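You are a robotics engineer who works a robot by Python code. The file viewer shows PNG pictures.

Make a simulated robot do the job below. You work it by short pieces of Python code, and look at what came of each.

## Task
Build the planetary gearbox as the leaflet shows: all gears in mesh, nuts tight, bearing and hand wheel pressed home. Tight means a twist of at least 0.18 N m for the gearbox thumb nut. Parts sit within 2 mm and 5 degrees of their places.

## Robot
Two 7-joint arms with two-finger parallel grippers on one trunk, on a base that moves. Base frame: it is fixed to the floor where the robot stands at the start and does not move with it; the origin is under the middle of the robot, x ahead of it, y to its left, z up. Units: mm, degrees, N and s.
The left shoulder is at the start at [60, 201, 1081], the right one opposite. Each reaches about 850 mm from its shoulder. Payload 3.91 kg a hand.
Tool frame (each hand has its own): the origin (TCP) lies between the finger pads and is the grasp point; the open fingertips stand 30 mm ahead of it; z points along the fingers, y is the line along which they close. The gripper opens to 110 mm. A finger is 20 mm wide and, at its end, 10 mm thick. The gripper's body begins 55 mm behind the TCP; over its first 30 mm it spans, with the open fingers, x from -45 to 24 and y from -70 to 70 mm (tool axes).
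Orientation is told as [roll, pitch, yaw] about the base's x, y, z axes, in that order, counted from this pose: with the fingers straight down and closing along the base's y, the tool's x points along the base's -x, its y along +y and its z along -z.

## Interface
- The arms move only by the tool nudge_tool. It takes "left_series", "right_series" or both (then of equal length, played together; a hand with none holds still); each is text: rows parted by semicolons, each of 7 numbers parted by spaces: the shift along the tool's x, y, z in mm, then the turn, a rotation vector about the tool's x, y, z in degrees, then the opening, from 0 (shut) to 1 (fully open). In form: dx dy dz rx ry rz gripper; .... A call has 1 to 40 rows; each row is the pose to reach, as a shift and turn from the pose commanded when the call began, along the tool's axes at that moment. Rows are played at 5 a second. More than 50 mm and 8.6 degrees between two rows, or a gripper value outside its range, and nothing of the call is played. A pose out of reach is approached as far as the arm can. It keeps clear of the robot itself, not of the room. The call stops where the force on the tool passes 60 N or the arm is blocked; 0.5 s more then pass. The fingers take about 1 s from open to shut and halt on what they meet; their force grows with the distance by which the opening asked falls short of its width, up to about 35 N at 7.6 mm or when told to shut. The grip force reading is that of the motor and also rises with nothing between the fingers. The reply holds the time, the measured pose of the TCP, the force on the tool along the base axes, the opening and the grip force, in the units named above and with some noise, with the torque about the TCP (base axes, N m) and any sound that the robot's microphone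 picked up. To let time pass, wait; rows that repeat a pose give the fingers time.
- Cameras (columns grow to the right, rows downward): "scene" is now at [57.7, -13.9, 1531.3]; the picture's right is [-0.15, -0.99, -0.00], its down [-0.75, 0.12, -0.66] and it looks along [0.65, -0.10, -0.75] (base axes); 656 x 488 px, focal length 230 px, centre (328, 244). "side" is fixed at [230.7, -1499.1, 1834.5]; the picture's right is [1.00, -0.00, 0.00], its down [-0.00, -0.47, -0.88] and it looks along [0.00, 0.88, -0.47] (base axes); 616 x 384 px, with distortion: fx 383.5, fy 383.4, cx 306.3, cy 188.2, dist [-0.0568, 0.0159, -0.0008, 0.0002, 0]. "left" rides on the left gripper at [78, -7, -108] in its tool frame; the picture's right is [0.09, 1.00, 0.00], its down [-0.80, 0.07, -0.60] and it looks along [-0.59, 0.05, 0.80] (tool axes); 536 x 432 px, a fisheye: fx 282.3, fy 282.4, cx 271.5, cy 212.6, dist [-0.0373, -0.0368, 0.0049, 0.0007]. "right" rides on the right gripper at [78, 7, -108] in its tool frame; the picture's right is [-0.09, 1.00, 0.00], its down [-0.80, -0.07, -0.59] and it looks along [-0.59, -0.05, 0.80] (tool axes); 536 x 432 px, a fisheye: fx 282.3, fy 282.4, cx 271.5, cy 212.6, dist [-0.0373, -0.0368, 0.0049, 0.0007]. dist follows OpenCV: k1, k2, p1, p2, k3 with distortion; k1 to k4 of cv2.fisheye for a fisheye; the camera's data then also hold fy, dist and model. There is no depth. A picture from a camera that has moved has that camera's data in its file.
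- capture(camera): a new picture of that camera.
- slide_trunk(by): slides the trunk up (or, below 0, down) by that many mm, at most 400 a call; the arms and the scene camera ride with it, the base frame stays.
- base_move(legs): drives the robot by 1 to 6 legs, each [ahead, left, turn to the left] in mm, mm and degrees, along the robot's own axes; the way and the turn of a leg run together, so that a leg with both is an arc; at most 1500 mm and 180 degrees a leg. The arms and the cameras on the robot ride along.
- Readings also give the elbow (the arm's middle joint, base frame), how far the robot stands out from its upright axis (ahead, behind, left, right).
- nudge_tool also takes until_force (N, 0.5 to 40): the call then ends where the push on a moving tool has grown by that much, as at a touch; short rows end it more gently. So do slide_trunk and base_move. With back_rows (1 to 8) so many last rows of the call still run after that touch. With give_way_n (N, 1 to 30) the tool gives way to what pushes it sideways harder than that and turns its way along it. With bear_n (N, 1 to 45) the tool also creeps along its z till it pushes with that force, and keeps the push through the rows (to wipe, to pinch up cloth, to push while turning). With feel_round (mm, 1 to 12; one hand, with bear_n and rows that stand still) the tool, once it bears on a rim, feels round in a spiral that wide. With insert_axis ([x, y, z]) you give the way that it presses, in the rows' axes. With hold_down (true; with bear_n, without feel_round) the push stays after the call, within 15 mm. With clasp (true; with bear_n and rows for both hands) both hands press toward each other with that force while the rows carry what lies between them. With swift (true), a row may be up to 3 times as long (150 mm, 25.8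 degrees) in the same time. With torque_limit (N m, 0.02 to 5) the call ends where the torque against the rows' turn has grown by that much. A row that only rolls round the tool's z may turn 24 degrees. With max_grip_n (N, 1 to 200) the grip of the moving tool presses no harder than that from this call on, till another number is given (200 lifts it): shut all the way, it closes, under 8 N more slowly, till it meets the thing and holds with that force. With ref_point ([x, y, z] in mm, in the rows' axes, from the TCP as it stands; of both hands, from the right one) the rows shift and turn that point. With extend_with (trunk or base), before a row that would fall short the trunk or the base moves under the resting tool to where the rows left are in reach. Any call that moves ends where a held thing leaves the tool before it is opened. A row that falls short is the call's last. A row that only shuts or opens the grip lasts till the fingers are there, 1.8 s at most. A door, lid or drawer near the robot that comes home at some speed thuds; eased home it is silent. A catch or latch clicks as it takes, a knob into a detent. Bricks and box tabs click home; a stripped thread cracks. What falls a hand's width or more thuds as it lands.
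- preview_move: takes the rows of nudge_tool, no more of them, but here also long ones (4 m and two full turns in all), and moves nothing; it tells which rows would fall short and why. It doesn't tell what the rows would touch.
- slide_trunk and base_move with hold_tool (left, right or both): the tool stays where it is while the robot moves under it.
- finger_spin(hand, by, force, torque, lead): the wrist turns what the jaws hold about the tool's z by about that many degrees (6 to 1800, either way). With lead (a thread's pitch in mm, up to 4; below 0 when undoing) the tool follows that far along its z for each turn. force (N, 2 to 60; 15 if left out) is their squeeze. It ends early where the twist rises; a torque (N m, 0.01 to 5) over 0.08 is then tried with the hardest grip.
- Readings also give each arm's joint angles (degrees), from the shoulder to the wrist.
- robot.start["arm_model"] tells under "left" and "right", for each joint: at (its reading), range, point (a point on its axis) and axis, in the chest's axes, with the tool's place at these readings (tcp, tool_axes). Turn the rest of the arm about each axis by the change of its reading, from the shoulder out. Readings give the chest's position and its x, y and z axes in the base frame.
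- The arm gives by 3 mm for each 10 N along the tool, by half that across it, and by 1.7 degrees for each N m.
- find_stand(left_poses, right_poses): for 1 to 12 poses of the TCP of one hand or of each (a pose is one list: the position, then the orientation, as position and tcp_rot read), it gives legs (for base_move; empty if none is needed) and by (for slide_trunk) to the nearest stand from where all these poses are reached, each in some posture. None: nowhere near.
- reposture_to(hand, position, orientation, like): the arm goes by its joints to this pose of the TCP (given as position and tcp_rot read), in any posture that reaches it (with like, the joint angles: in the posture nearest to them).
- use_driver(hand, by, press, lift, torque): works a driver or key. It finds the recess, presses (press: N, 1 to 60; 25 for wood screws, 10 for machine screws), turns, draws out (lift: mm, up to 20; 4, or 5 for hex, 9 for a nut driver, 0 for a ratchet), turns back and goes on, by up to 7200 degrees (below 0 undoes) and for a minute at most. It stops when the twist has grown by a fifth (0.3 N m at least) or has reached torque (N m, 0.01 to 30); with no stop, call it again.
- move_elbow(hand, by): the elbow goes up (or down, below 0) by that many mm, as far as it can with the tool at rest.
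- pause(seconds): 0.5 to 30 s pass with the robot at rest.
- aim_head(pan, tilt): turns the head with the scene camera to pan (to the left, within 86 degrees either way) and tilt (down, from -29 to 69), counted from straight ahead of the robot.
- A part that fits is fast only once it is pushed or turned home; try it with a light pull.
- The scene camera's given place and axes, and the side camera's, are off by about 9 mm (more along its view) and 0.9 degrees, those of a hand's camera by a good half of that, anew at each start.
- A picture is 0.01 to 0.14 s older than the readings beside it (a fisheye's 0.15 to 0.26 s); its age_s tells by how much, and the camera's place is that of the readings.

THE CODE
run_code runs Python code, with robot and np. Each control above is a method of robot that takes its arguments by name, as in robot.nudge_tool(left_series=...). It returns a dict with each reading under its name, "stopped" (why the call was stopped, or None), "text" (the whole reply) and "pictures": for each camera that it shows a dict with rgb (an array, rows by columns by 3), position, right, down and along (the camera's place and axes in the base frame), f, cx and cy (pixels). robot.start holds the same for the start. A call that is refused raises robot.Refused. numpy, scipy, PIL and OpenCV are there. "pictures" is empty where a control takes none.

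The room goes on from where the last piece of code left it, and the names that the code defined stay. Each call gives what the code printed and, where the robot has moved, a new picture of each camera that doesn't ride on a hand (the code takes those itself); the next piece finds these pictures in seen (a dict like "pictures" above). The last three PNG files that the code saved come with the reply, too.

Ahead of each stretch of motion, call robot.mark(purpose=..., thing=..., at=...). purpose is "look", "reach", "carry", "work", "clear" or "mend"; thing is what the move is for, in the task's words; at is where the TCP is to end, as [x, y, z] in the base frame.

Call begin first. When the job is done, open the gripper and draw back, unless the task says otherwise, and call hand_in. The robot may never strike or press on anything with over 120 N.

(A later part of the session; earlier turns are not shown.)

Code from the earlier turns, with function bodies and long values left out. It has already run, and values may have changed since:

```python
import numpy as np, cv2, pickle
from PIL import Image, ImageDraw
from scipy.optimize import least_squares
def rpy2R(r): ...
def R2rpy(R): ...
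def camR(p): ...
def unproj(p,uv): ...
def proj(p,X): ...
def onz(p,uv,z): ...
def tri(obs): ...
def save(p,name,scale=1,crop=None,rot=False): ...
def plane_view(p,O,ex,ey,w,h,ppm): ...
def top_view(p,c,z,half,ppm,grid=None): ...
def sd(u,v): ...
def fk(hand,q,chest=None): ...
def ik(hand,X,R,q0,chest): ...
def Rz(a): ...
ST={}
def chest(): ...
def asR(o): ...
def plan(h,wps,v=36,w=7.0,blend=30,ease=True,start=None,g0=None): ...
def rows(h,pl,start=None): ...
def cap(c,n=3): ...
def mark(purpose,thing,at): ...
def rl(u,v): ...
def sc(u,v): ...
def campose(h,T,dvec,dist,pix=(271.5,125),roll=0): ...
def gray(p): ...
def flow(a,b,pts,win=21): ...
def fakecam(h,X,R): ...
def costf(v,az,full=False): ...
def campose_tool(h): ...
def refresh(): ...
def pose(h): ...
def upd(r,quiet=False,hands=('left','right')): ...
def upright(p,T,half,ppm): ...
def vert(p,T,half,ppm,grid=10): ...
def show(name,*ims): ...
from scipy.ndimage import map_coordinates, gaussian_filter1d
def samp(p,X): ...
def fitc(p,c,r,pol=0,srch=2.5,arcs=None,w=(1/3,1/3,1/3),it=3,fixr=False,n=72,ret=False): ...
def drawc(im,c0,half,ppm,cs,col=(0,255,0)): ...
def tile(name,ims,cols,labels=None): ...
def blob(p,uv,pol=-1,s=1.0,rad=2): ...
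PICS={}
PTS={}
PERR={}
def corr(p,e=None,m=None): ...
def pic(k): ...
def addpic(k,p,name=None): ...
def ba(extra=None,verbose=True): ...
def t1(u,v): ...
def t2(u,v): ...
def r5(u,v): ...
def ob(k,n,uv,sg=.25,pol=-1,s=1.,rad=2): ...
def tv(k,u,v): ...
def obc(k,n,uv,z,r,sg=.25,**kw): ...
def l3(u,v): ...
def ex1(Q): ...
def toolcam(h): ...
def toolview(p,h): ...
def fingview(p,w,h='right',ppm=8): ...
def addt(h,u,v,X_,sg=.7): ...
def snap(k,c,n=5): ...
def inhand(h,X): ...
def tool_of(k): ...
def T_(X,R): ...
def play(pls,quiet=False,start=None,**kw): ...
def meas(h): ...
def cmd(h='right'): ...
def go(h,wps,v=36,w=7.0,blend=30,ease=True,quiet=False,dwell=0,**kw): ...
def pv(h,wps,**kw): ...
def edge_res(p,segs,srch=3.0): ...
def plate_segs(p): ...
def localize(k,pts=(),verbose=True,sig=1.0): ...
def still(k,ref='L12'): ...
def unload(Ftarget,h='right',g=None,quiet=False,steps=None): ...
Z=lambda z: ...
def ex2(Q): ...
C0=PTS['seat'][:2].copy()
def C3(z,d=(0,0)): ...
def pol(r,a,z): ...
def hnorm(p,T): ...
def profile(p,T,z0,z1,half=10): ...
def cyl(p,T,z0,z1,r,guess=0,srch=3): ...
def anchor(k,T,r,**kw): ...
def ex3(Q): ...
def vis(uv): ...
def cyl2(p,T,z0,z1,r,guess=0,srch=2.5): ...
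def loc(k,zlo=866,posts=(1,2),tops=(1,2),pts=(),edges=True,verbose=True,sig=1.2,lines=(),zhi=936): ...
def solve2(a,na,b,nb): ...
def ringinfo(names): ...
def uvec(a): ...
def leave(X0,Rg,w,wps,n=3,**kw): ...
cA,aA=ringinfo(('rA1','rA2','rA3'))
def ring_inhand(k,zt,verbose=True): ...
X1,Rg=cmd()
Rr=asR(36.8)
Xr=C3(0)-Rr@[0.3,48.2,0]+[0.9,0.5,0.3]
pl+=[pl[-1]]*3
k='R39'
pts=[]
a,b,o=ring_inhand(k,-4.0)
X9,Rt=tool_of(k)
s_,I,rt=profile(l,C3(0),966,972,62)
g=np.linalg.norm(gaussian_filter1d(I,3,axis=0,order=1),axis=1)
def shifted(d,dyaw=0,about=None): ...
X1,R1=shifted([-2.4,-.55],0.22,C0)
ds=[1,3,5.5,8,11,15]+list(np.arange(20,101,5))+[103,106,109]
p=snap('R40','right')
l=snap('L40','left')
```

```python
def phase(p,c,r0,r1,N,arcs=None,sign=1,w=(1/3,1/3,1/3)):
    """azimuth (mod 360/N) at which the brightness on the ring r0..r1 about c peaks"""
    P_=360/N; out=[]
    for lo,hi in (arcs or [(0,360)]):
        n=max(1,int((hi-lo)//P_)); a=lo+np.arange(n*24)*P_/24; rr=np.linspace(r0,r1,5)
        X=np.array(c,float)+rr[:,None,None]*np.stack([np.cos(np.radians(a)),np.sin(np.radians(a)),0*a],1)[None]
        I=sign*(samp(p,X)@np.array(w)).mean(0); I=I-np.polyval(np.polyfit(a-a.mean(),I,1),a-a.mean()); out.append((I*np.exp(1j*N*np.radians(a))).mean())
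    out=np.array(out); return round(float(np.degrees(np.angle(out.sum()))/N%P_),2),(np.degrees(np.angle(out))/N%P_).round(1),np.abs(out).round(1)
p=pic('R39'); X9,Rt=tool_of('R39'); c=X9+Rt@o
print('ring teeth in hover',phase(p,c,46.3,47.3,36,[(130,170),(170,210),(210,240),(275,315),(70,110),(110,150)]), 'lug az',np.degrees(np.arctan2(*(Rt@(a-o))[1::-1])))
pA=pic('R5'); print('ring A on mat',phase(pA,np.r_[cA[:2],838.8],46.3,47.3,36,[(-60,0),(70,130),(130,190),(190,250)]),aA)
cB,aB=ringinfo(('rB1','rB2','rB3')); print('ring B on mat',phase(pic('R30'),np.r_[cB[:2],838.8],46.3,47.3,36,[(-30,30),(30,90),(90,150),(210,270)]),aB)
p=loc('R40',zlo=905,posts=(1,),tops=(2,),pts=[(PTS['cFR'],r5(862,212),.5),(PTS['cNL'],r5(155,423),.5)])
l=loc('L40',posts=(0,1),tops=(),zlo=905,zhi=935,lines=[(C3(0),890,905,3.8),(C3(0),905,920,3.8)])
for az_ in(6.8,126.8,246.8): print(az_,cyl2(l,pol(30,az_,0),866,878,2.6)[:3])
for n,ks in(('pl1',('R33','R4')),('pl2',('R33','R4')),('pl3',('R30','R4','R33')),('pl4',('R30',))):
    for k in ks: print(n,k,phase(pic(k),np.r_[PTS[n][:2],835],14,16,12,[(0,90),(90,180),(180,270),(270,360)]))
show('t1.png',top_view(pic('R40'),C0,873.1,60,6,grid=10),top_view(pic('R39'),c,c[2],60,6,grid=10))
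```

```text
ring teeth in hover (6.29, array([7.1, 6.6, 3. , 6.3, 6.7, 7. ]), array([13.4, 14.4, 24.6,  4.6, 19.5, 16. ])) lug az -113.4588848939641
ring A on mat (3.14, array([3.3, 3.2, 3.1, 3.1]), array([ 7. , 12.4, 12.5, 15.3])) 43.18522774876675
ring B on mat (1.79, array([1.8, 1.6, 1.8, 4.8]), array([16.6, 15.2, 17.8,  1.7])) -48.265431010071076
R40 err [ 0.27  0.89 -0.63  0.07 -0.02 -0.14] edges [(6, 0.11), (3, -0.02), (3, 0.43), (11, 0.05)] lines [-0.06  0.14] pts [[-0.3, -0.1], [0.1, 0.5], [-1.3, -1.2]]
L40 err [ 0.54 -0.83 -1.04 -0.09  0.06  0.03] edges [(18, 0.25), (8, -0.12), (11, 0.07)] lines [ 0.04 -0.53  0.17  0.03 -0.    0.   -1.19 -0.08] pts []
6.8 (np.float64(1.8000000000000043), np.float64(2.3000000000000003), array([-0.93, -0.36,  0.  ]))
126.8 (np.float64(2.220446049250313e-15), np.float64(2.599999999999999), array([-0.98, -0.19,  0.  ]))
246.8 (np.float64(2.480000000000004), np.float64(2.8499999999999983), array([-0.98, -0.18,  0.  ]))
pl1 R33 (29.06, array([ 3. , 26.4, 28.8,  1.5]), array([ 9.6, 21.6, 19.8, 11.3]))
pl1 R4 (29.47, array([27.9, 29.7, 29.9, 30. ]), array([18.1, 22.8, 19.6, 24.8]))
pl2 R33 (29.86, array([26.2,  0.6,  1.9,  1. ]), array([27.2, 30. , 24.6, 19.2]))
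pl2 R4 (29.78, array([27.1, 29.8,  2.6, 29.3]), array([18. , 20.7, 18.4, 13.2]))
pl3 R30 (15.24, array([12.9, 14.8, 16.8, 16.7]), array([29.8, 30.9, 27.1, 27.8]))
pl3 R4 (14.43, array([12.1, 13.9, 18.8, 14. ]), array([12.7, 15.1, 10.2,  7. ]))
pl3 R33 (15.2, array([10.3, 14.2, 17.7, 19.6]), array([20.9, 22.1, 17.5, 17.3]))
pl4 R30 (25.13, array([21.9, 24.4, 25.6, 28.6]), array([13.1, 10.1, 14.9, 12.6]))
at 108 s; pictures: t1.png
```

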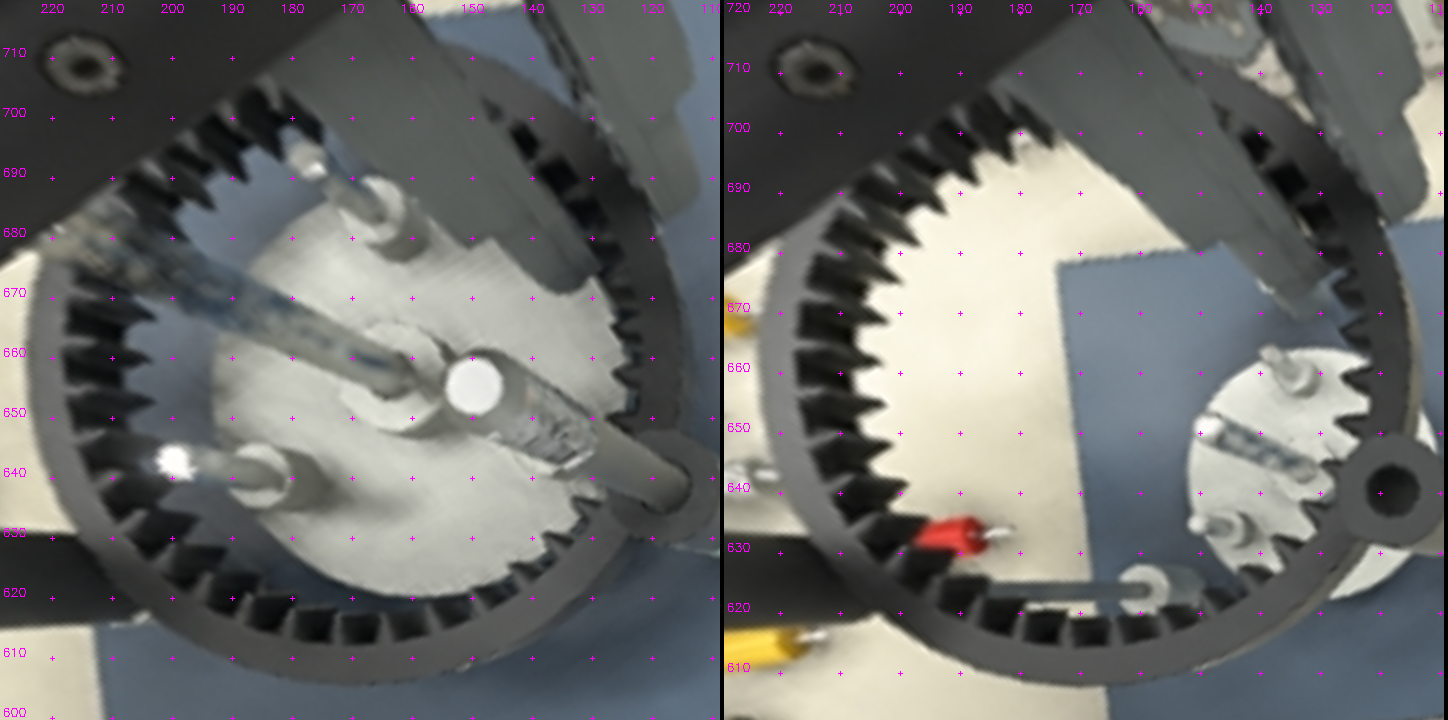

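```python
def reach_planet(n,yaw,w0,thing,zup=1012,via=None):
    X0,Rg=cmd(); Rk=asR(yaw); Xk=np.r_[PTS[n][:2],0]-Rk[:,0]*1.0
    d=np.r_[X0[:2]-Xk[:2],0]; d/=np.linalg.norm(d)
    pl=leave(X0,Rg,w0,[(np.r_[X0[:2],zup],Rg,w0)]+(via or [])+[(Xk+d*40+[0,0,985],Rk,30),(Xk+[0,0,935],Rk,None),(Xk+[0,0,871.5],Rk,None)],v=42,blend=30)
    pl+=[pl[-1]]*3
    mark('reach',thing,Xk+[0,0,870.5])
    return play({'right':pl})
def planet_inhand(k,zt,g=(1,0)):
    q=toolview(PICS[k],'right'); c,r_,e=fitc(q,[g[0],g[1],zt],3.3,1,2.8,n=48); c2,r2,e2=fitc(q,c,8,-1,1.2,arcs=[(-60,60),(130,230)])
    return c,r_,c2,r2
reach_planet('pl1',59.65,24,'the first planet gear')
p=snap('R41','right'); l=snap('L41','left')
zt=meas('right')[0][2]-846.5; print(zt,planet_inhand('R41',zt))
save(p,'r.png',2.5,(0,0,536,280),rot=True); show('l.png',vert(still('L41','L40'),(C0[0],C0[1],885),(80,60),6,5))
```

```text
t 113.5 stopped: None
  right read [689.0, -361.5, 869.7] [0.1, -0.1, 59.7] cam [ 691.8  -361.54  869.33] [-0.02 -0.24 59.67] 
    F [-0.4, -0.7, -0.3] T [-0.02, 0.01, 0.0] open 30.2 gf 0.0 q [7.8, 31.1, -4.8, 119.2, -35.1, 30.3, -30.4]
  | left_mean force: [0.17, -0.09, 0.18]
  | right_mean force: [0.11, -0.14, -0.01]
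  | right joints allow a turn about the tool's z of: [290.0, -160.0]
  cmd [ 690.6  -361.98  871.5 ] [ 0.    0.   59.65] rows 24
23.017197320093146 (array([ 1.56,  0.12, 23.02]), np.float64(3.2209479187684926), array([ 1.47, -0.11, 23.02]), np.float64(7.91904931409246))
at 113 s; pictures: scene, side, r.png, l.png
```

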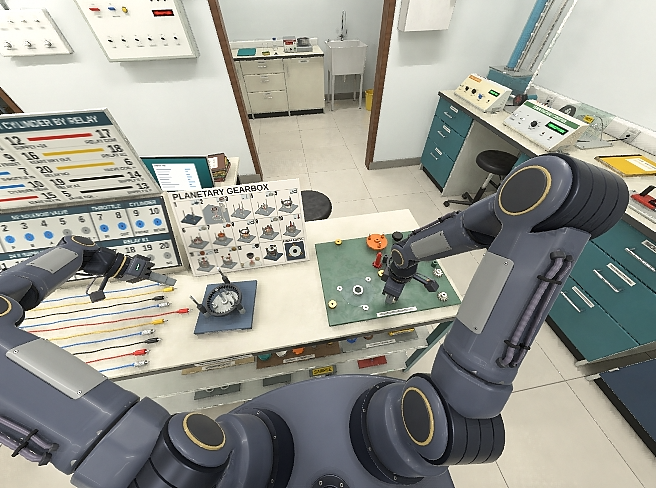

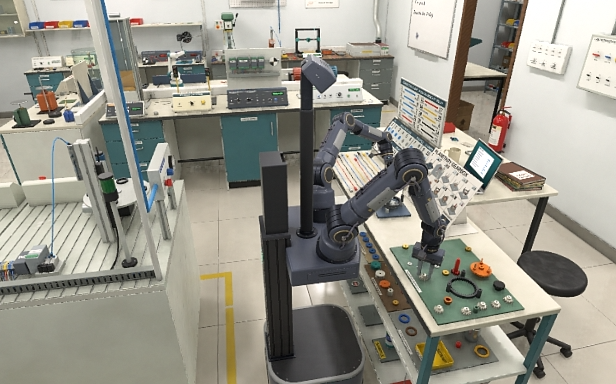

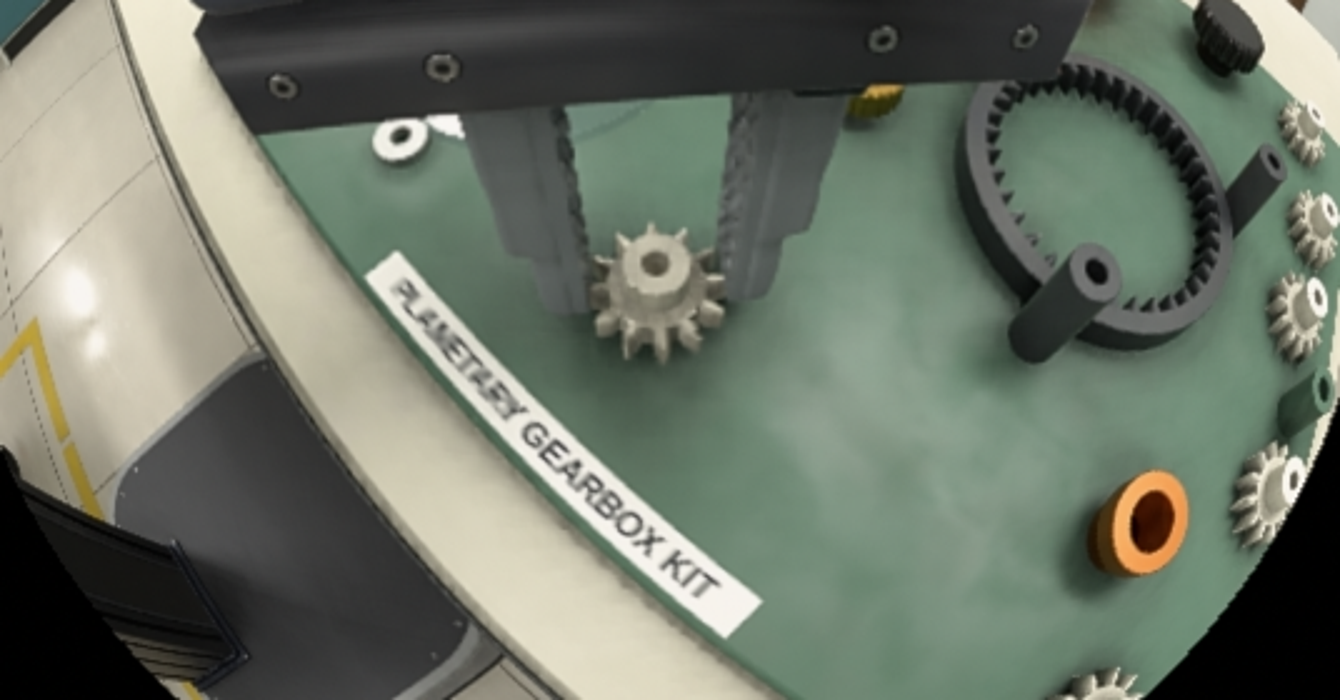

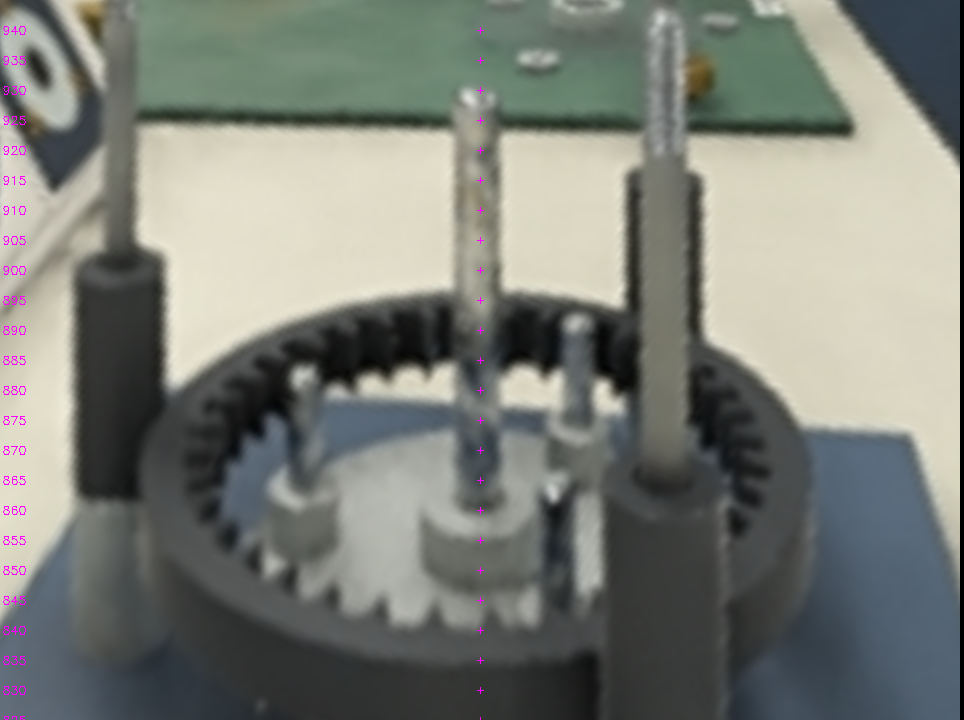

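```python
X0,Rg=cmd(); X1=X0+[0,0,0.7]
play({'right':[(X1,Rg,0),(X1,Rg,0)]})
p=snap('R42','right'); print(planet_inhand('R42',23.9))
def tooth_inhand(k,c):
    q=toolview(PICS[k],'right'); return phase(q,[c[0],c[1],c[2]+10],14,16,12,[(-45,-15),(-15,15),(15,45),(135,165),(165,195),(195,225)])
c=planet_inhand('R42',23.9)[0]; print(tooth_inhand('R42',c))
l=loc('L41',posts=(0,1),tops=(),zlo=905,zhi=935,lines=[(C3(0),890,905,3.8),(C3(0),905,920,3.8)])
for az_ in(6.85,126.85,246.85): print(az_,cyl2(l,pol(30,az_,0),876,882,2.6)[:3])
for uv in((317,262),(506,158)):
    X_=onz(pic('R40'),r5(*uv),883)-C3(0); print(X_,np.hypot(*X_[:2]),np.degrees(np.arctan2(X_[1],X_[0])))
for az_ in(6.85,126.85):
    X_=fitc(pic('R40'),pol(30,az_,862.4),5.7,0,1.5,arcs=[(150,340)],fixr=True)[0]-C3(0); print(X_,np.hypot(*X_[:2]),np.degrees(np.arctan2(X_[1],X_[0])))
q=toolview(p,'right'); show('t1.png',top_view(q,c,c[2]+10,24,12,grid=5))
```

```text
t 114.4 stopped: None
  right read [690.4, -361.9, 870.8] [0.2, -0.1, 59.7] cam [ 692.   -361.51  870.48] [-0.11 -0.12 59.69] 
    F [0.0, 0.6, -0.7] T [0.01, 0.0, -0.02] open 14.6 gf 35.3 q [7.8, 30.9, -4.7, 119.1, -35.0, 30.7, -30.5]
  | right joints allow a turn about the tool's z of: [290.0, -160.0]
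  cmd [ 690.6  -361.98  872.2 ] [ 0.    0.   59.65] rows 2
(array([ 1.99, -0.04, 23.9 ]), np.float64(3.3181582409684873), array([ 2.11, -0.4 , 23.9 ]), np.float64(7.710568536448321))
(0.44, array([ 2.3,  0.1,  0.1,  3.8, 29.5, 29.2]), array([11.8, 14. ,  6.2,  4.6, 14.4, 12.2]))
L41 err [ 0.42 -1.14 -0.41 -0.08  0.12  0.06] edges [(18, 0.14), (10, 0.03), (11, -0.01)] lines [-0.03 -0.53  0.17  0.06  0.    0.   -0.03 -0.13] pts []
6.85 (np.float64(0.3000000000000025), np.float64(2.3000000000000003), array([-0.93, -0.36,  0.  ]))
126.85 (np.float64(0.14000000000000234), np.float64(2.8499999999999983), array([-0.98, -0.19,  0.  ]))
246.85 (np.float64(0.10000000000000231), np.float64(2.7999999999999985), array([-0.98, -0.18,  0.  ]))
[-18.51  22.82 883.  ] 29.383518716450432 129.03857378506243
[ 28.46   2.34 883.  ] 28.555807723882975 4.691906649154766
[ 29.6    3.58 862.4 ] 29.819651661611523 6.8992833564875395
[-18.05  24.38 862.4 ] 30.330281358066735 126.51637007393852
at 114 s; pictures: scene, side, t1.png
```

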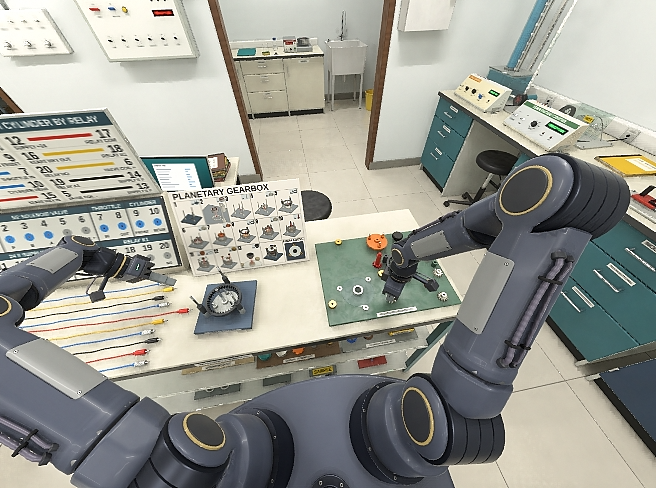

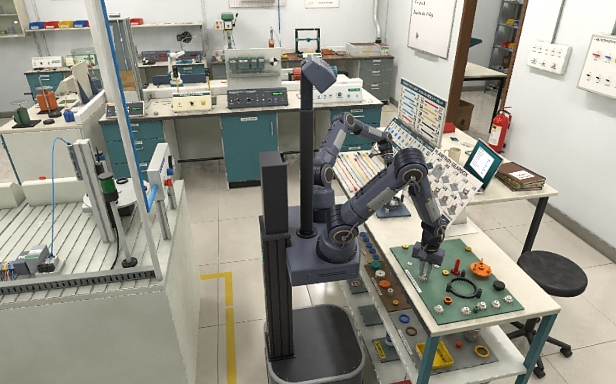

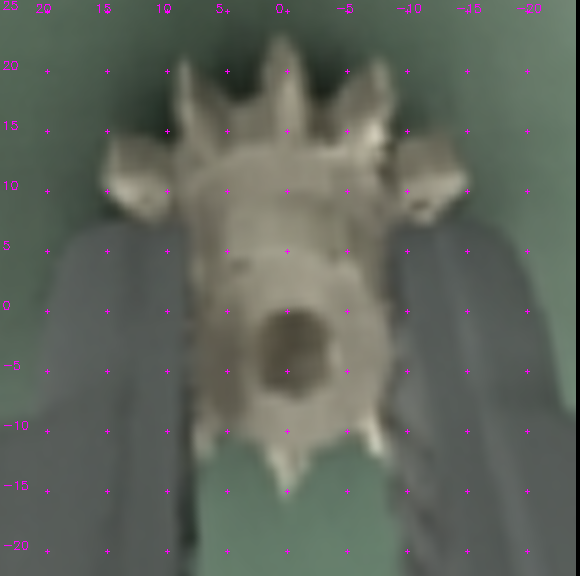

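```python
def carry_planet(phi,yaw,c,zh,thing,zend,bias=(0.3,0,0)):
    X1,Rg=cmd(); Rk=asR(yaw); Xk=pol(30,phi,0)-Rk@[c[0],c[1],0]+bias
    d=np.r_[X1[:2]-Xk[:2],0]; d/=np.linalg.norm(d)
    mark('carry',thing,Xk+[0,0,zend])
    pl=[(X1+[0,0,dz],Rg,0) for dz in(10,35)]
    pl+=plan('right',[(X1-d*15+[0,0,105],Rg,None),(Xk+d*110+[0,0,1020],Rk,None),(Xk+[0,0,1018],Rk,None),(Xk+[0,0,zh],Rk,None)],v=42,blend=25,start=(X1+[0,0,35],Rg))
    pl+=[pl[-1]]*3
    return play({'right':pl})
carry_planet(246.85,81.85,c,932,'the first planet gear onto its pin',906)
p=snap('R43','right'); l=snap('L43','left')
save(p,'r.png',2.5,(0,0,536,280),rot=True); show('l.png',vert(still('L43','L41'),pol(30,246.85,895),(45,40),10,5))
```

```text
t 119.5 stopped: None
  right read [646.6, 144.4, 930.2] [0.0, 0.2, 81.7] cam [648.56 144.07 930.49] [-0.18  0.1  81.8 ] 
    F [0.0, 0.5, -0.2] T [-0.01, 0.0, 0.03] open 14.6 gf 35.7 q [-42.4, 73.9, 14.7, 55.3, -29.2, 70.1, -8.2]
  | left_mean force: [-0.02, -0.03, 0.04]
  | right_mean force: [0.12, -0.1, -0.22]
  | right joints allow a turn about the tool's z of: [210.0, -170.0]
  cmd [648.43 143.19 932.  ] [ 0.    0.   81.85] rows 22
at 120 s; pictures: scene, side, r.png, l.png
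```

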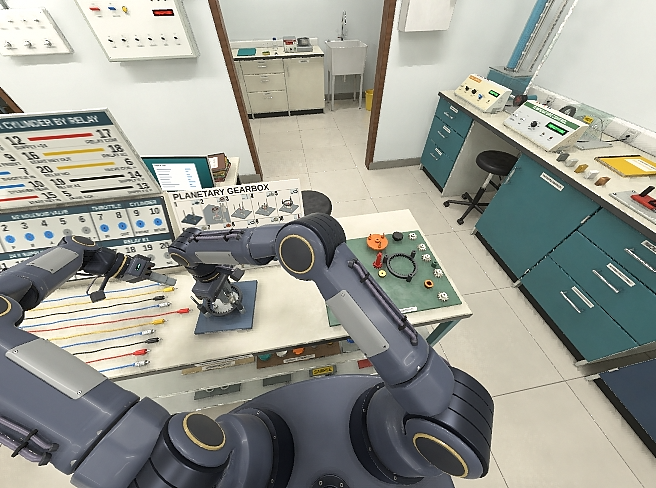

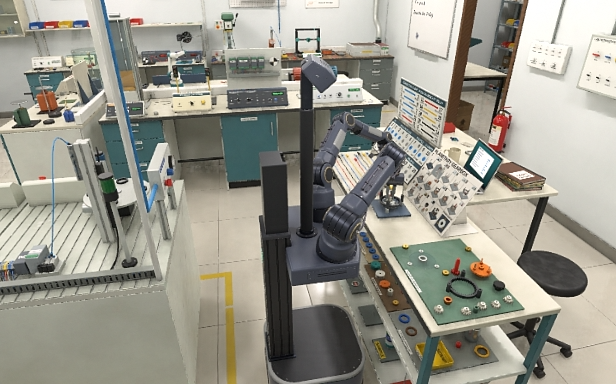

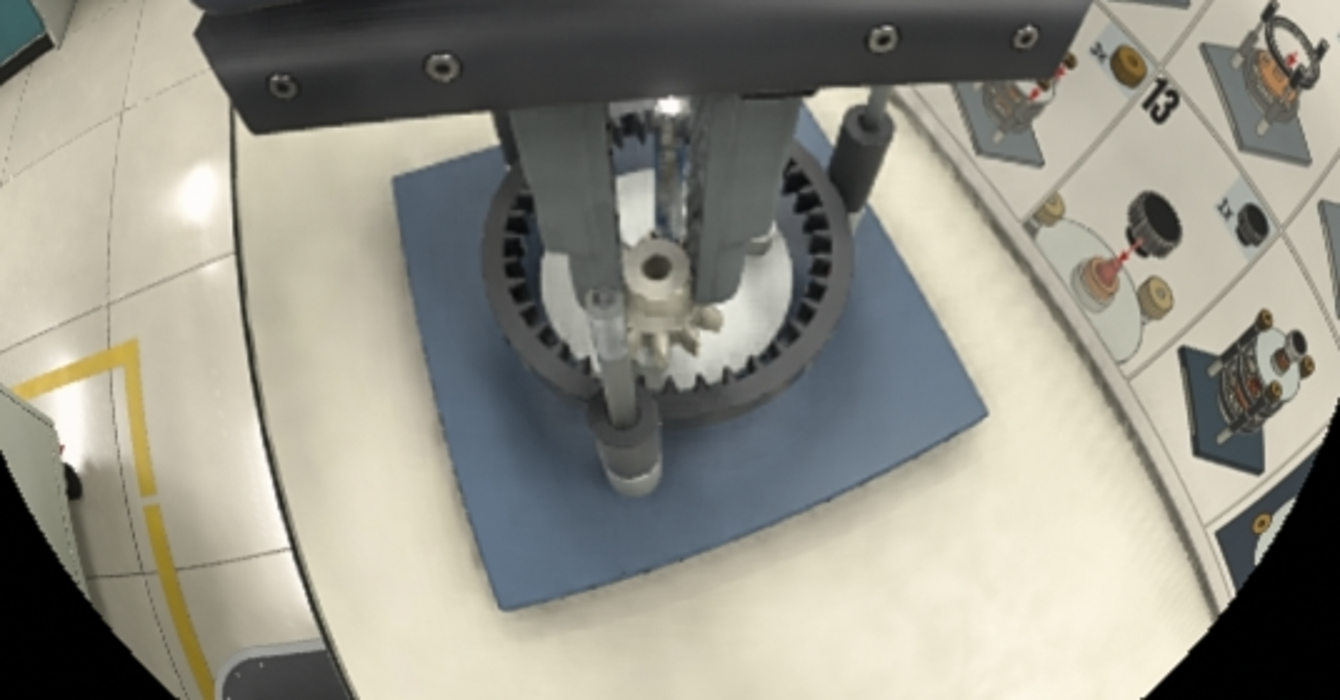

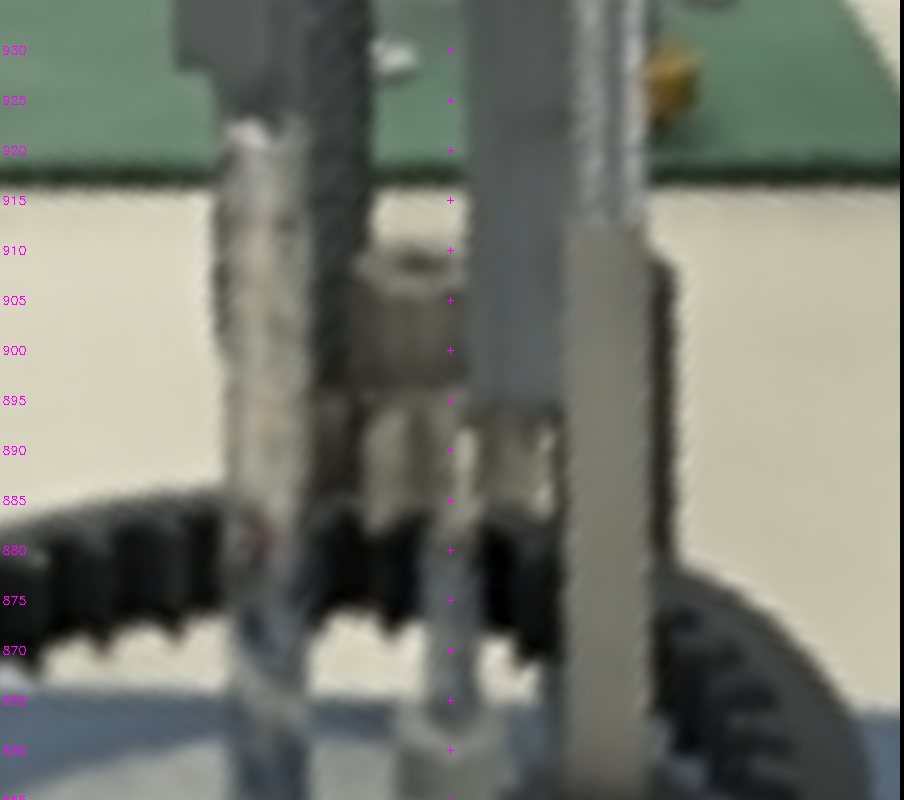

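```python
exec(open('lib7.py').read().replace('>50)','>22)').replace('EOFF=0.0','EOFF=0.3'))
def autoloc(k,zlo,posts=(0,1,2),tops=(),lines=(),verbose=True):
    # coarse by the plate's edges first
    localize(k,verbose=False,sig=1.5)
    return loc(k,zlo=zlo,posts=posts,tops=tops,lines=lines,verbose=verbose)
def overlay(k,name,extra=(),scale=2.5):
    p=pic(k); im=cv2.resize(p['rgb'][:280],None,fx=scale,fy=scale,interpolation=cv2.INTER_CUBIC)
    cs=[PTS[n] for n in('cFL','cFR','cNR','cNL')]; t=np.linspace(0,1,12)[:,None]; Q=[a+(b-a)*t for a,b in zip(cs,cs[1:]+cs[:1])]
    a=np.radians(np.arange(0,360,15)); circ=np.c_[np.cos(a),np.sin(a),0*a]
    Q+=[np.array(c)+r*circ[::(1 if r>10 else 3)] for c,r in list(extra)+[(PTS['pt%d'%i],1.75) for i in range(3)]]
    for uv in proj(p,np.concatenate(Q)): cv2.circle(im,tuple(np.round((uv+.5)*scale-.5).astype(int).tolist()),1,(255,0,255),-1)
    Image.fromarray(im[::-1,::-1]).save(name)
SH=[(C3(0),890,905,3.8),(C3(0),905,920,3.8)]
p=autoloc('R43',903,posts=(0,2))
l=loc('L43',posts=(0,),tops=(),zlo=905,zhi=935,lines=[(C3(0),866,880,3.8),(PTS['pt1'],905,915,2.9)])
X9,Rt=tool_of('R43'); ci=planet_inhand('R43',23.9); print(ci); W_=X9+Rt@ci[0]; print(X9,R2rpy(Rt),'planet-pin',W_-pol(30,246.85,883))
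print('ring',fitc(p,C3(873.1),54.45,0,1.5,arcs=[(150,220),(300,350)])[0]-C3(0))
print('pin',cyl2(l,pol(30,246.85,0),866,872,2.7)[:3])
uv=blob(PICS['L43'],proj(l,W_)[0],-1,1.2,4); d=unproj(l,uv)[0]; n=hnorm(l,W_)[0]; print('hole lateral',(onz(l,uv,W_[2])-pol(30,246.85,0))@n,'predicted',(W_-pol(30,246.85,0))@n,onz(l,uv,W_[2]))
overlay('R43','r.png',[(C3(873.1),54.45),(pol(30,246.85,862.4),5.7)])
```

```text
R43 err [ 1.66  1.5  -0.58  0.06 -0.06 -0.03] edges [(16, 0.0), (24, 0.07), (6, -0.04)] lines [ 0.    0.14 -0.1 ] pts []
L43 err [ 0.4  -1.31 -0.56 -0.09  0.12  0.07] edges [(18, 0.21), (15, -0.07), (11, 0.11)] lines [ 0.01 -0.31  0.15 -0.02  0.  ] pts []
(array([ 2.15, -0.19, 23.9 ]), np.float64(3.271034618985571), array([ 2.57, -0.42, 23.9 ]), np.float64(7.871265008126249))
[650.38 145.69 930.01] [-0.23  0.03 81.77] planet-pin [ 2.46  2.29 23.11]
ring [  0.48   1.98 873.1 ]
pin (np.float64(0.10000000000000231), np.float64(2.799999999999999), array([-0.98, -0.18,  0.  ]))
hole lateral -3.281733689594114 predicted -2.8508567313956865 [652.42 135.08 906.11]
at 120 s; pictures: r.png
```

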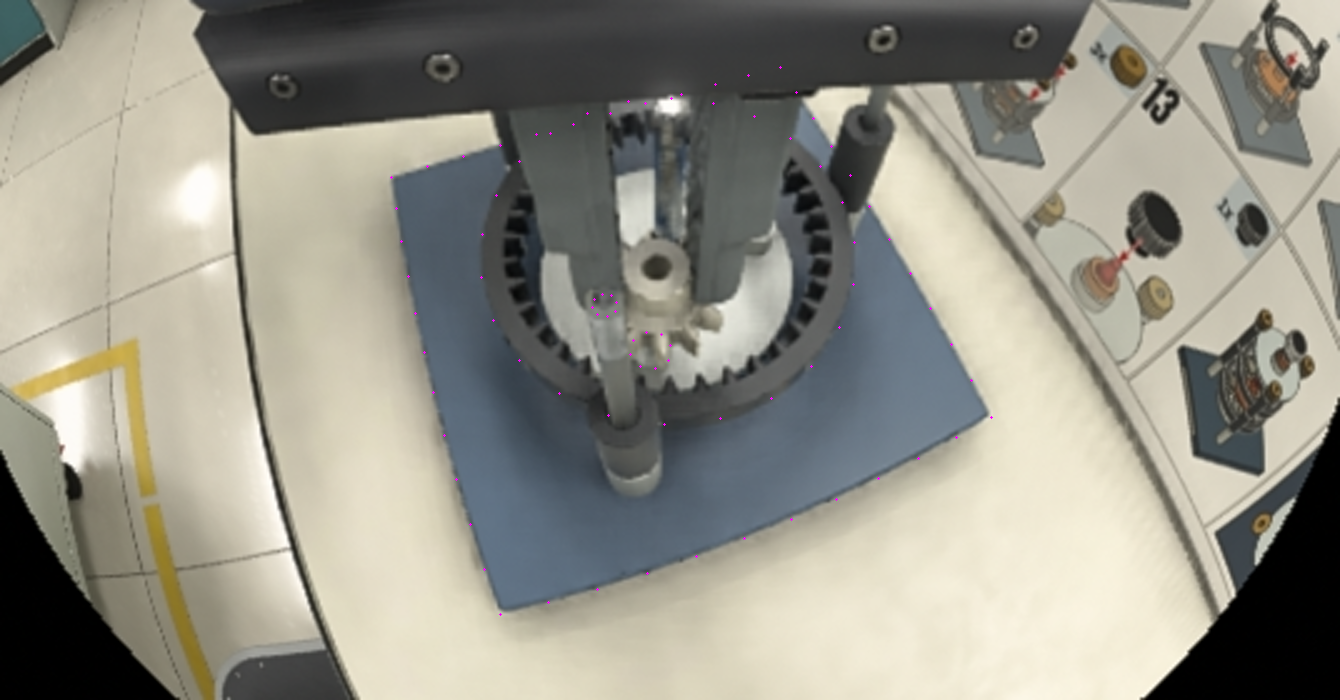

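```python
lib9=r'''
def circ_meas(p,c,r,arcs,pol=0,srch=1.5,step=6,minq=1.0):
    a=np.radians(np.concatenate([np.arange(lo,hi+.1,step) for lo,hi in arcs])); N=np.c_[np.cos(a),np.sin(a),0*a]; X=np.array(c,float)+r*N
    s=np.linspace(-srch,srch,41); I=samp(p,X[:,None,:]+N[:,None,:]*s[None,:,None]); G=gaussian_filter1d(I,2,axis=1,order=1,mode='nearest')/(s[1]-s[0])
    g=np.linalg.norm(G,axis=2) if pol==0 else pol*G.mean(2)*1.7
    j=np.clip(g.argmax(1),1,39); i=np.arange(len(X)); y0,y1,y2=g[i,j-1],g[i,j],g[i,j+1]; t=s[j]+np.clip((y0-y2)/(2*(y0-2*y1+y2)-1e-9),-1,1)*(s[1]-s[0])
    uv=proj(p,X+N*t[:,None]); ok=(j>1)&(j<39)&(y1>10*minq)&vis(uv)&~hidden(p,uv)
    return X[ok],N[ok],uv[ok]
def hidden(p,uv):
    if p['name']!='right': return np.zeros(len(uv),bool)
    q=toolcam('right'); d=unproj(q,uv); w=p.get('open',30)/2; out=np.zeros(len(uv),bool)
    for x in(10.5,0,-10.5):
        t=(x-q['position'][0])/d[:,0]; X=q['position']+d*t[:,None]; out|=(t>0)&(X[:,2]<33)&(np.abs(X[:,1])>w-2)&(np.abs(X[:,1])<w+17)
    return out
def loc2(k,circs=(),lines=(),pts=(),verbose=True,sig=1.3,edges=True,srchs=(3.5,2,1.3)):
    e=PERR.get(k,np.zeros(6)); rob=lambda d:d/np.sqrt(np.sqrt(1+d**4/4))
    for it,srch in enumerate(srchs):
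        p=corr(PICS[k],e); E=[]; Ls=[]
        if edges:
            for X,N,uv in edge_res(p,plate_segs(p),max(srch+.5,2.5)):
                ok=~hidden(p,uv)
                if ok.sum()>=8: E.append((X[ok],N[ok],uv[ok],.6))
        for c,r,arcs,pol_,step in circs:
            X,N,uv=circ_meas(p,c,r,arcs,pol_,srch if r>5 else min(srch,1.2),step)
            if len(X): E.append((X,N,uv,.35))
        for T,z0,z1,r in lines:
            X=np.array([T[0],T[1],(z0+z1)/2])
            if not vis(proj(p,X))[0]: continue
            c,r2,rt,q=cyl2(p,T,z0,z1,r,0,srch)
            if q>.8: Ls.append((X,rt,proj(p,X+rt*c)[0]))
        def lres(q):
            o=[]
            for X,rt,uv in Ls:
                d=unproj(q,uv)[0]; n=np.array([d[1],-d[0],0]); n/=np.linalg.norm(n); o.append(n@(q['position']-X))
            return np.array(o)
        eres=lambda q,X,N,uv:((onz(q,uv,X[0,2])-X)*N).sum(1)
        def f(e):
            q=corr(PICS[k],e); o=[e/(np.array([1,1,.8,.1,.1,.1])*sig),rob(lres(q)/.2)]
            for X,N,uv,sg in E: o.append(rob(eres(q,X,N,uv)/sg))
            for X,uv,sg in pts: o.append(rob((proj(q,X)[0]-uv)/sg))
            return np.concatenate(o)
        so=least_squares(f,e); e=so.x
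    PERR[k]=e; q=pic(k)
    if verbose: print(k,'err',e,'edges',[(len(X),round(float(np.median(eres(q,X,N,uv))),2),round(float(np.median(np.abs(eres(q,X,N,uv)))),2)) for X,N,uv,sg in E],'lines',lres(q),'pts',[(proj(q,X)[0]-uv).round(1).tolist() for X,uv,sg in pts])
    return q
def snap(k,c,n=5):
    p=cap(c,n); p['open']=ST.get(c+'_opening',30); addpic(k,p); return pic(k)
def ring_circs(k,zb):
    """rim of the ring whose underside is at zb: the top edge where it is the outline, else the lower edge"""
    p=pic(k); d=p['position'][:2]-C0; ac=np.degrees(np.arctan2(d[1],d[0])); D=np.linalg.norm(d); half=np.degrees(np.arccos(min(1,54.45/D)))
    ok=lambda a:min(abs((a-6.85+60)%120-60),99)>16
    top=[(a,a) for a in np.arange(ac+half+4,ac+half+75,4) if ok(a)]+[(a,a) for a in np.arange(ac-half-75,ac-half-4,4) if ok(a)]
    bot=[(a,a) for a in np.arange(ac-half+8,ac+half-8,4) if ok(a)]
    return [(C3(zb+12),54.45,top,1,6)]+([(C3(zb),54.45,bot,1,6)] if bot else [])
'''
open('lib9.py','w').write(lib9); exec(lib9)
PICS['R43']['open']=14.6; PERR.pop('R43')
p=loc2('R43',circs=ring_circs('R43',861.1),lines=[(PTS['pt2'],z,z+10,2.9) for z in(905,915,925)]+[(PTS['pt0'],875,890,7.6)],pts=[(PTS['cNL'],r5(392,178),.5)])
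X9,Rt=tool_of('R43'); W_=X9+Rt@ci[0]; print(X9,R2rpy(Rt),'planet-pin',W_-pol(30,246.85,883))
show('t1.png',top_view(p,PTS['cNR'],834.8,25,10,grid=5),drawc(top_view(p,PTS['pt2'],958,8,30),PTS['pt2'],8,30,[(PTS['pt2'],1.75)]),drawc(top_view(p,PTS['pt2'],898.1,12,20),PTS['pt2'],12,20,[(PTS['pt2'],7.6)]))
show('l.png',vert(l,pol(30,246.85,897),(22,22),20,5))
```

```text
R43 err [ 1.1  -0.25 -0.5   0.06 -0.19 -0.04] edges [(16, -0.02, 0.15), (24, 0.29, 0.37), (19, -0.21, 0.34), (14, -0.13, 0.14)] lines [-0.03  0.01 -0.65 -0.2 ] pts [[0.2, 1.5]]
[650.1  143.93 930.13] [-0.36  0.01 81.76] planet-pin [ 2.24  0.54 23.23]
at 120 s; pictures: t1.png, l.png
```

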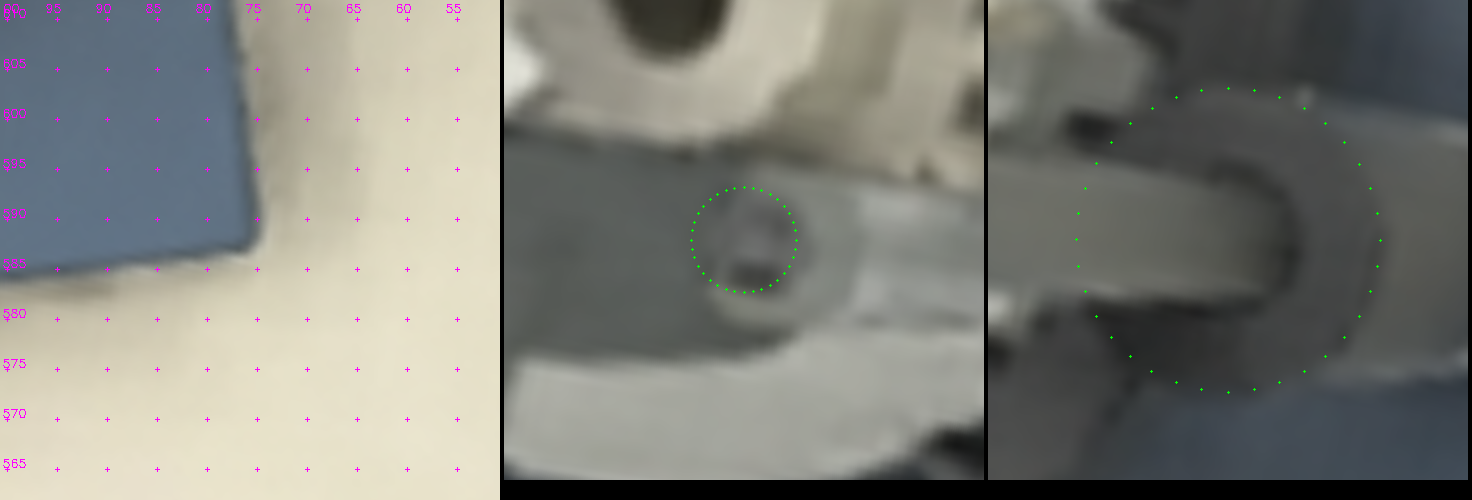

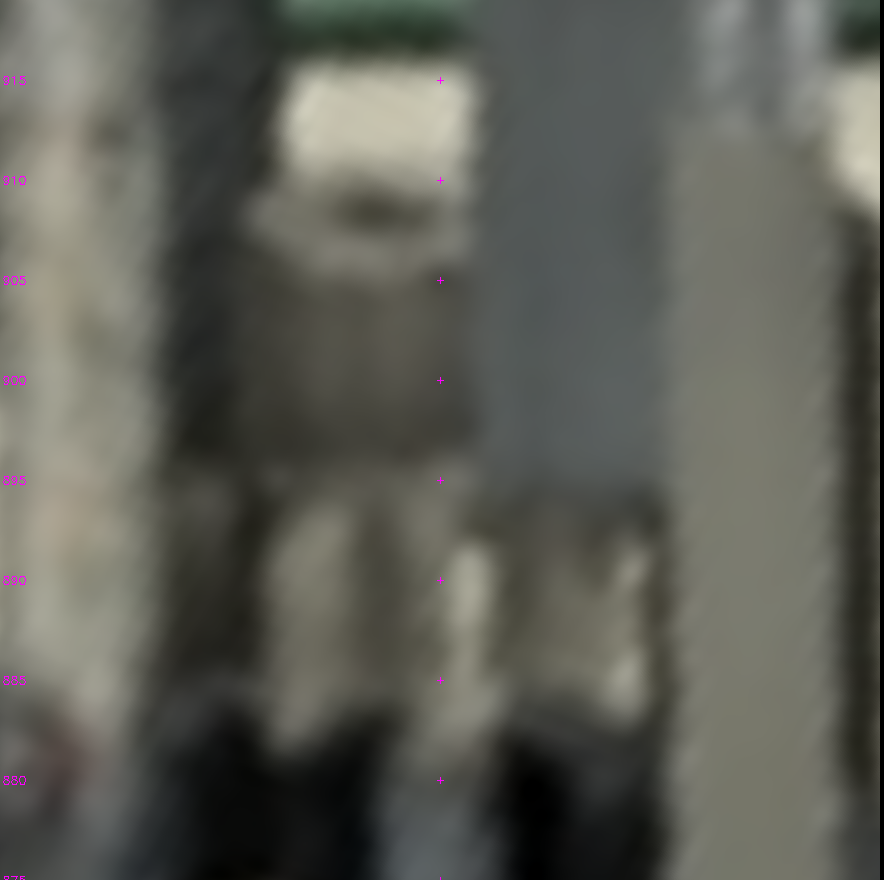

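```python
def lower(d,depth,dyaw=0,about=None,uf=4,first=(1,3,5.5,8)):
    X1,R1=shifted(d,dyaw,about)
    ds=list(first)+list(np.arange(first[-1]+3.5,depth+3,3.5))+[depth+4]
    z0=meas('right')[0][2]
    r=play({'right':[(X1-[0,0,x],R1,0) for x in ds]},until_force=uf); print('  went down',round(z0-meas('right')[0][2],1)); return r
lower([-2.35,-.1],25)
p=snap('R44','right'); l=snap('L44','left')
save(p,'r.png',4,(130,60,400,260),rot=True); show('l.png',vert(still('L44','L43'),pol(30,246.85,880),(45,40),10,5))
```

```text
t 121.7 stopped: stopped in row 8 (right hand): the force on the tool changed by as much as was asked; the commanded pose now lies on the row's line, as far along as the tool got
  right read [646.2, 144.9, 915.9] [0.0, 0.1, 81.7] cam [645.68 144.26 914.47] [-0.27  0.12 81.68] 
    F [1.9, 0.7, -0.1] T [0.04, -0.06, -0.04] open 14.6 gf 35.0 q [-42.3, 74.9, 14.2, 56.4, -29.5, 68.0, -7.6]
  | right joints allow a turn about the tool's z of: [210.0, -170.0]
  | stopped in row 8 (right hand): the force on the tool changed by as much as was asked; the commanded pose now lies on the row's line, as far along as the tool got
  cmd [645.94 144.58 915.18] [ 0.    0.   81.85] rows 10
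  went down 15.2
at 122 s; pictures: scene, side, r.png, l.png
```

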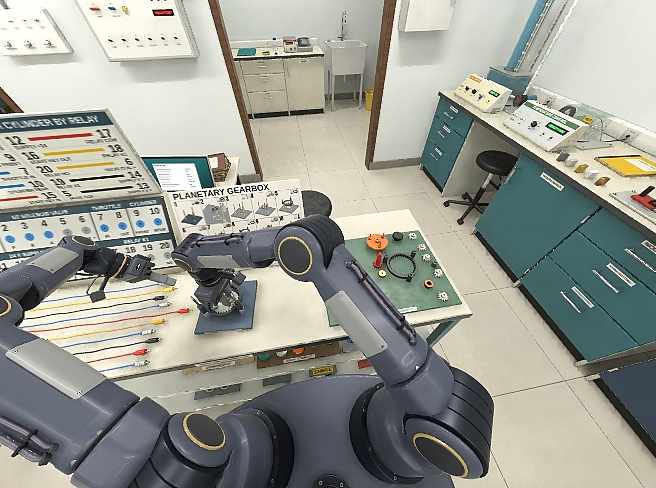

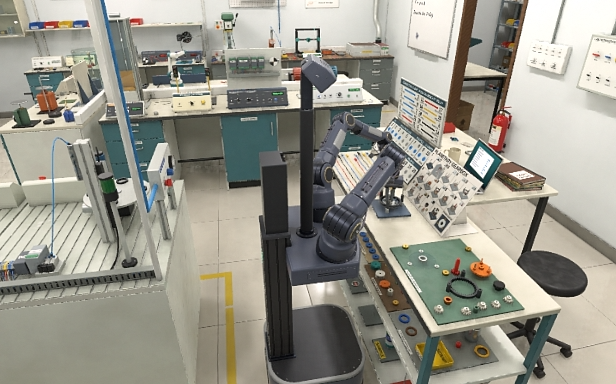

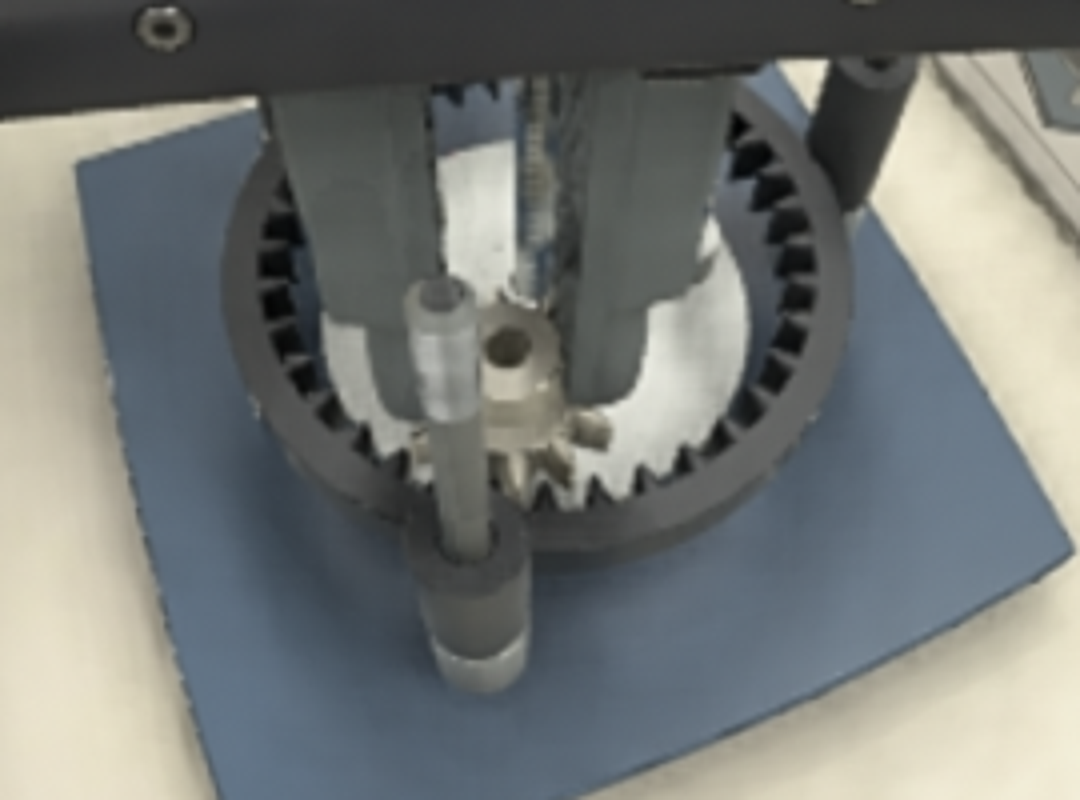

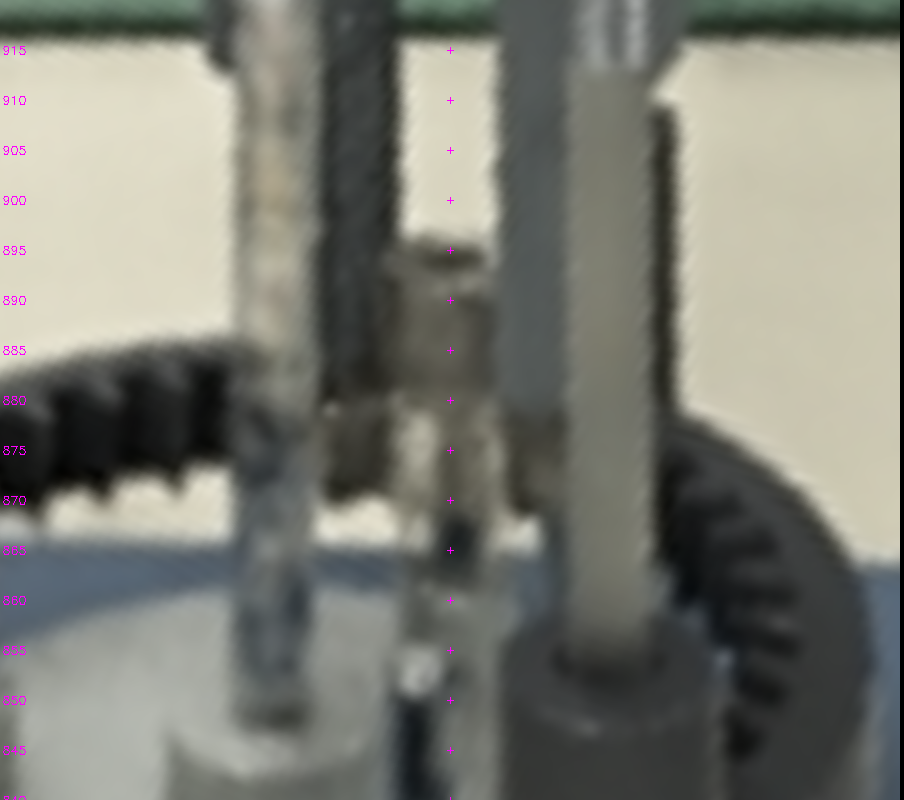

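```python
p=loc2('R44',circs=ring_circs('R44',861.1),lines=[(PTS['pt2'],z,z+10,2.9) for z in(905,915,925)]+[(PTS['pt0'],875,890,7.6)])
X9,Rt=tool_of('R44'); ci=planet_inhand('R44',23.9); W_=X9+Rt@ci[0]; print(X9,R2rpy(Rt),ci,'planet-pin',W_-pol(30,246.85,883))
print('ring',phase(p,C3(873.1),46.3,47.3,36,[(150,180),(180,210),(290,320),(320,350),(350,380)]))
T=pol(38,250,873); im=top_view(p,T,873.1,26,18).copy()
def dot(im,c0,half,ppm,X,col): cv2.circle(im,(int(round((c0[1]+half-X[1])*ppm-.5)),int(round((c0[0]+half-X[0])*ppm-.5))),3,col,-1)
for a_ in np.arange(6.85,366,10):
    for r_ in(43,45,47): dot(im,T,26,18,pol(r_,a_,0),(0,255,0))
for a_ in np.arange(21.85,381,30):
    for r_ in(13,15,17): dot(im,T,26,18,W_+r_*uvec(a_),(255,0,0))
show('t1.png',im)
```

```text
R44 err [ 1.4  -0.98  0.33 -0.01 -0.23  0.06] edges [(14, -0.09, 0.17), (24, 0.06, 0.17), (17, -0.05, 0.28), (11, -0.1, 0.13)] lines [-0.   -0.46 -0.98] pts []
[647.46 143.27 914.85] [-0.5   0.1  81.74] (array([ 2.12, -0.31, 23.9 ]), np.float64(3.256085541189748), array([ 1.79, -0.2 , 23.9 ]), np.float64(8.601698705244571)) planet-pin [-0.23 -0.16  7.95]
ring (6.88, array([7.3, 6.9, 6.8, 6.8, 6.8]), array([11.2, 11.7, 16.5, 16.9, 16.4]))
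at 122 s; pictures: t1.png
```

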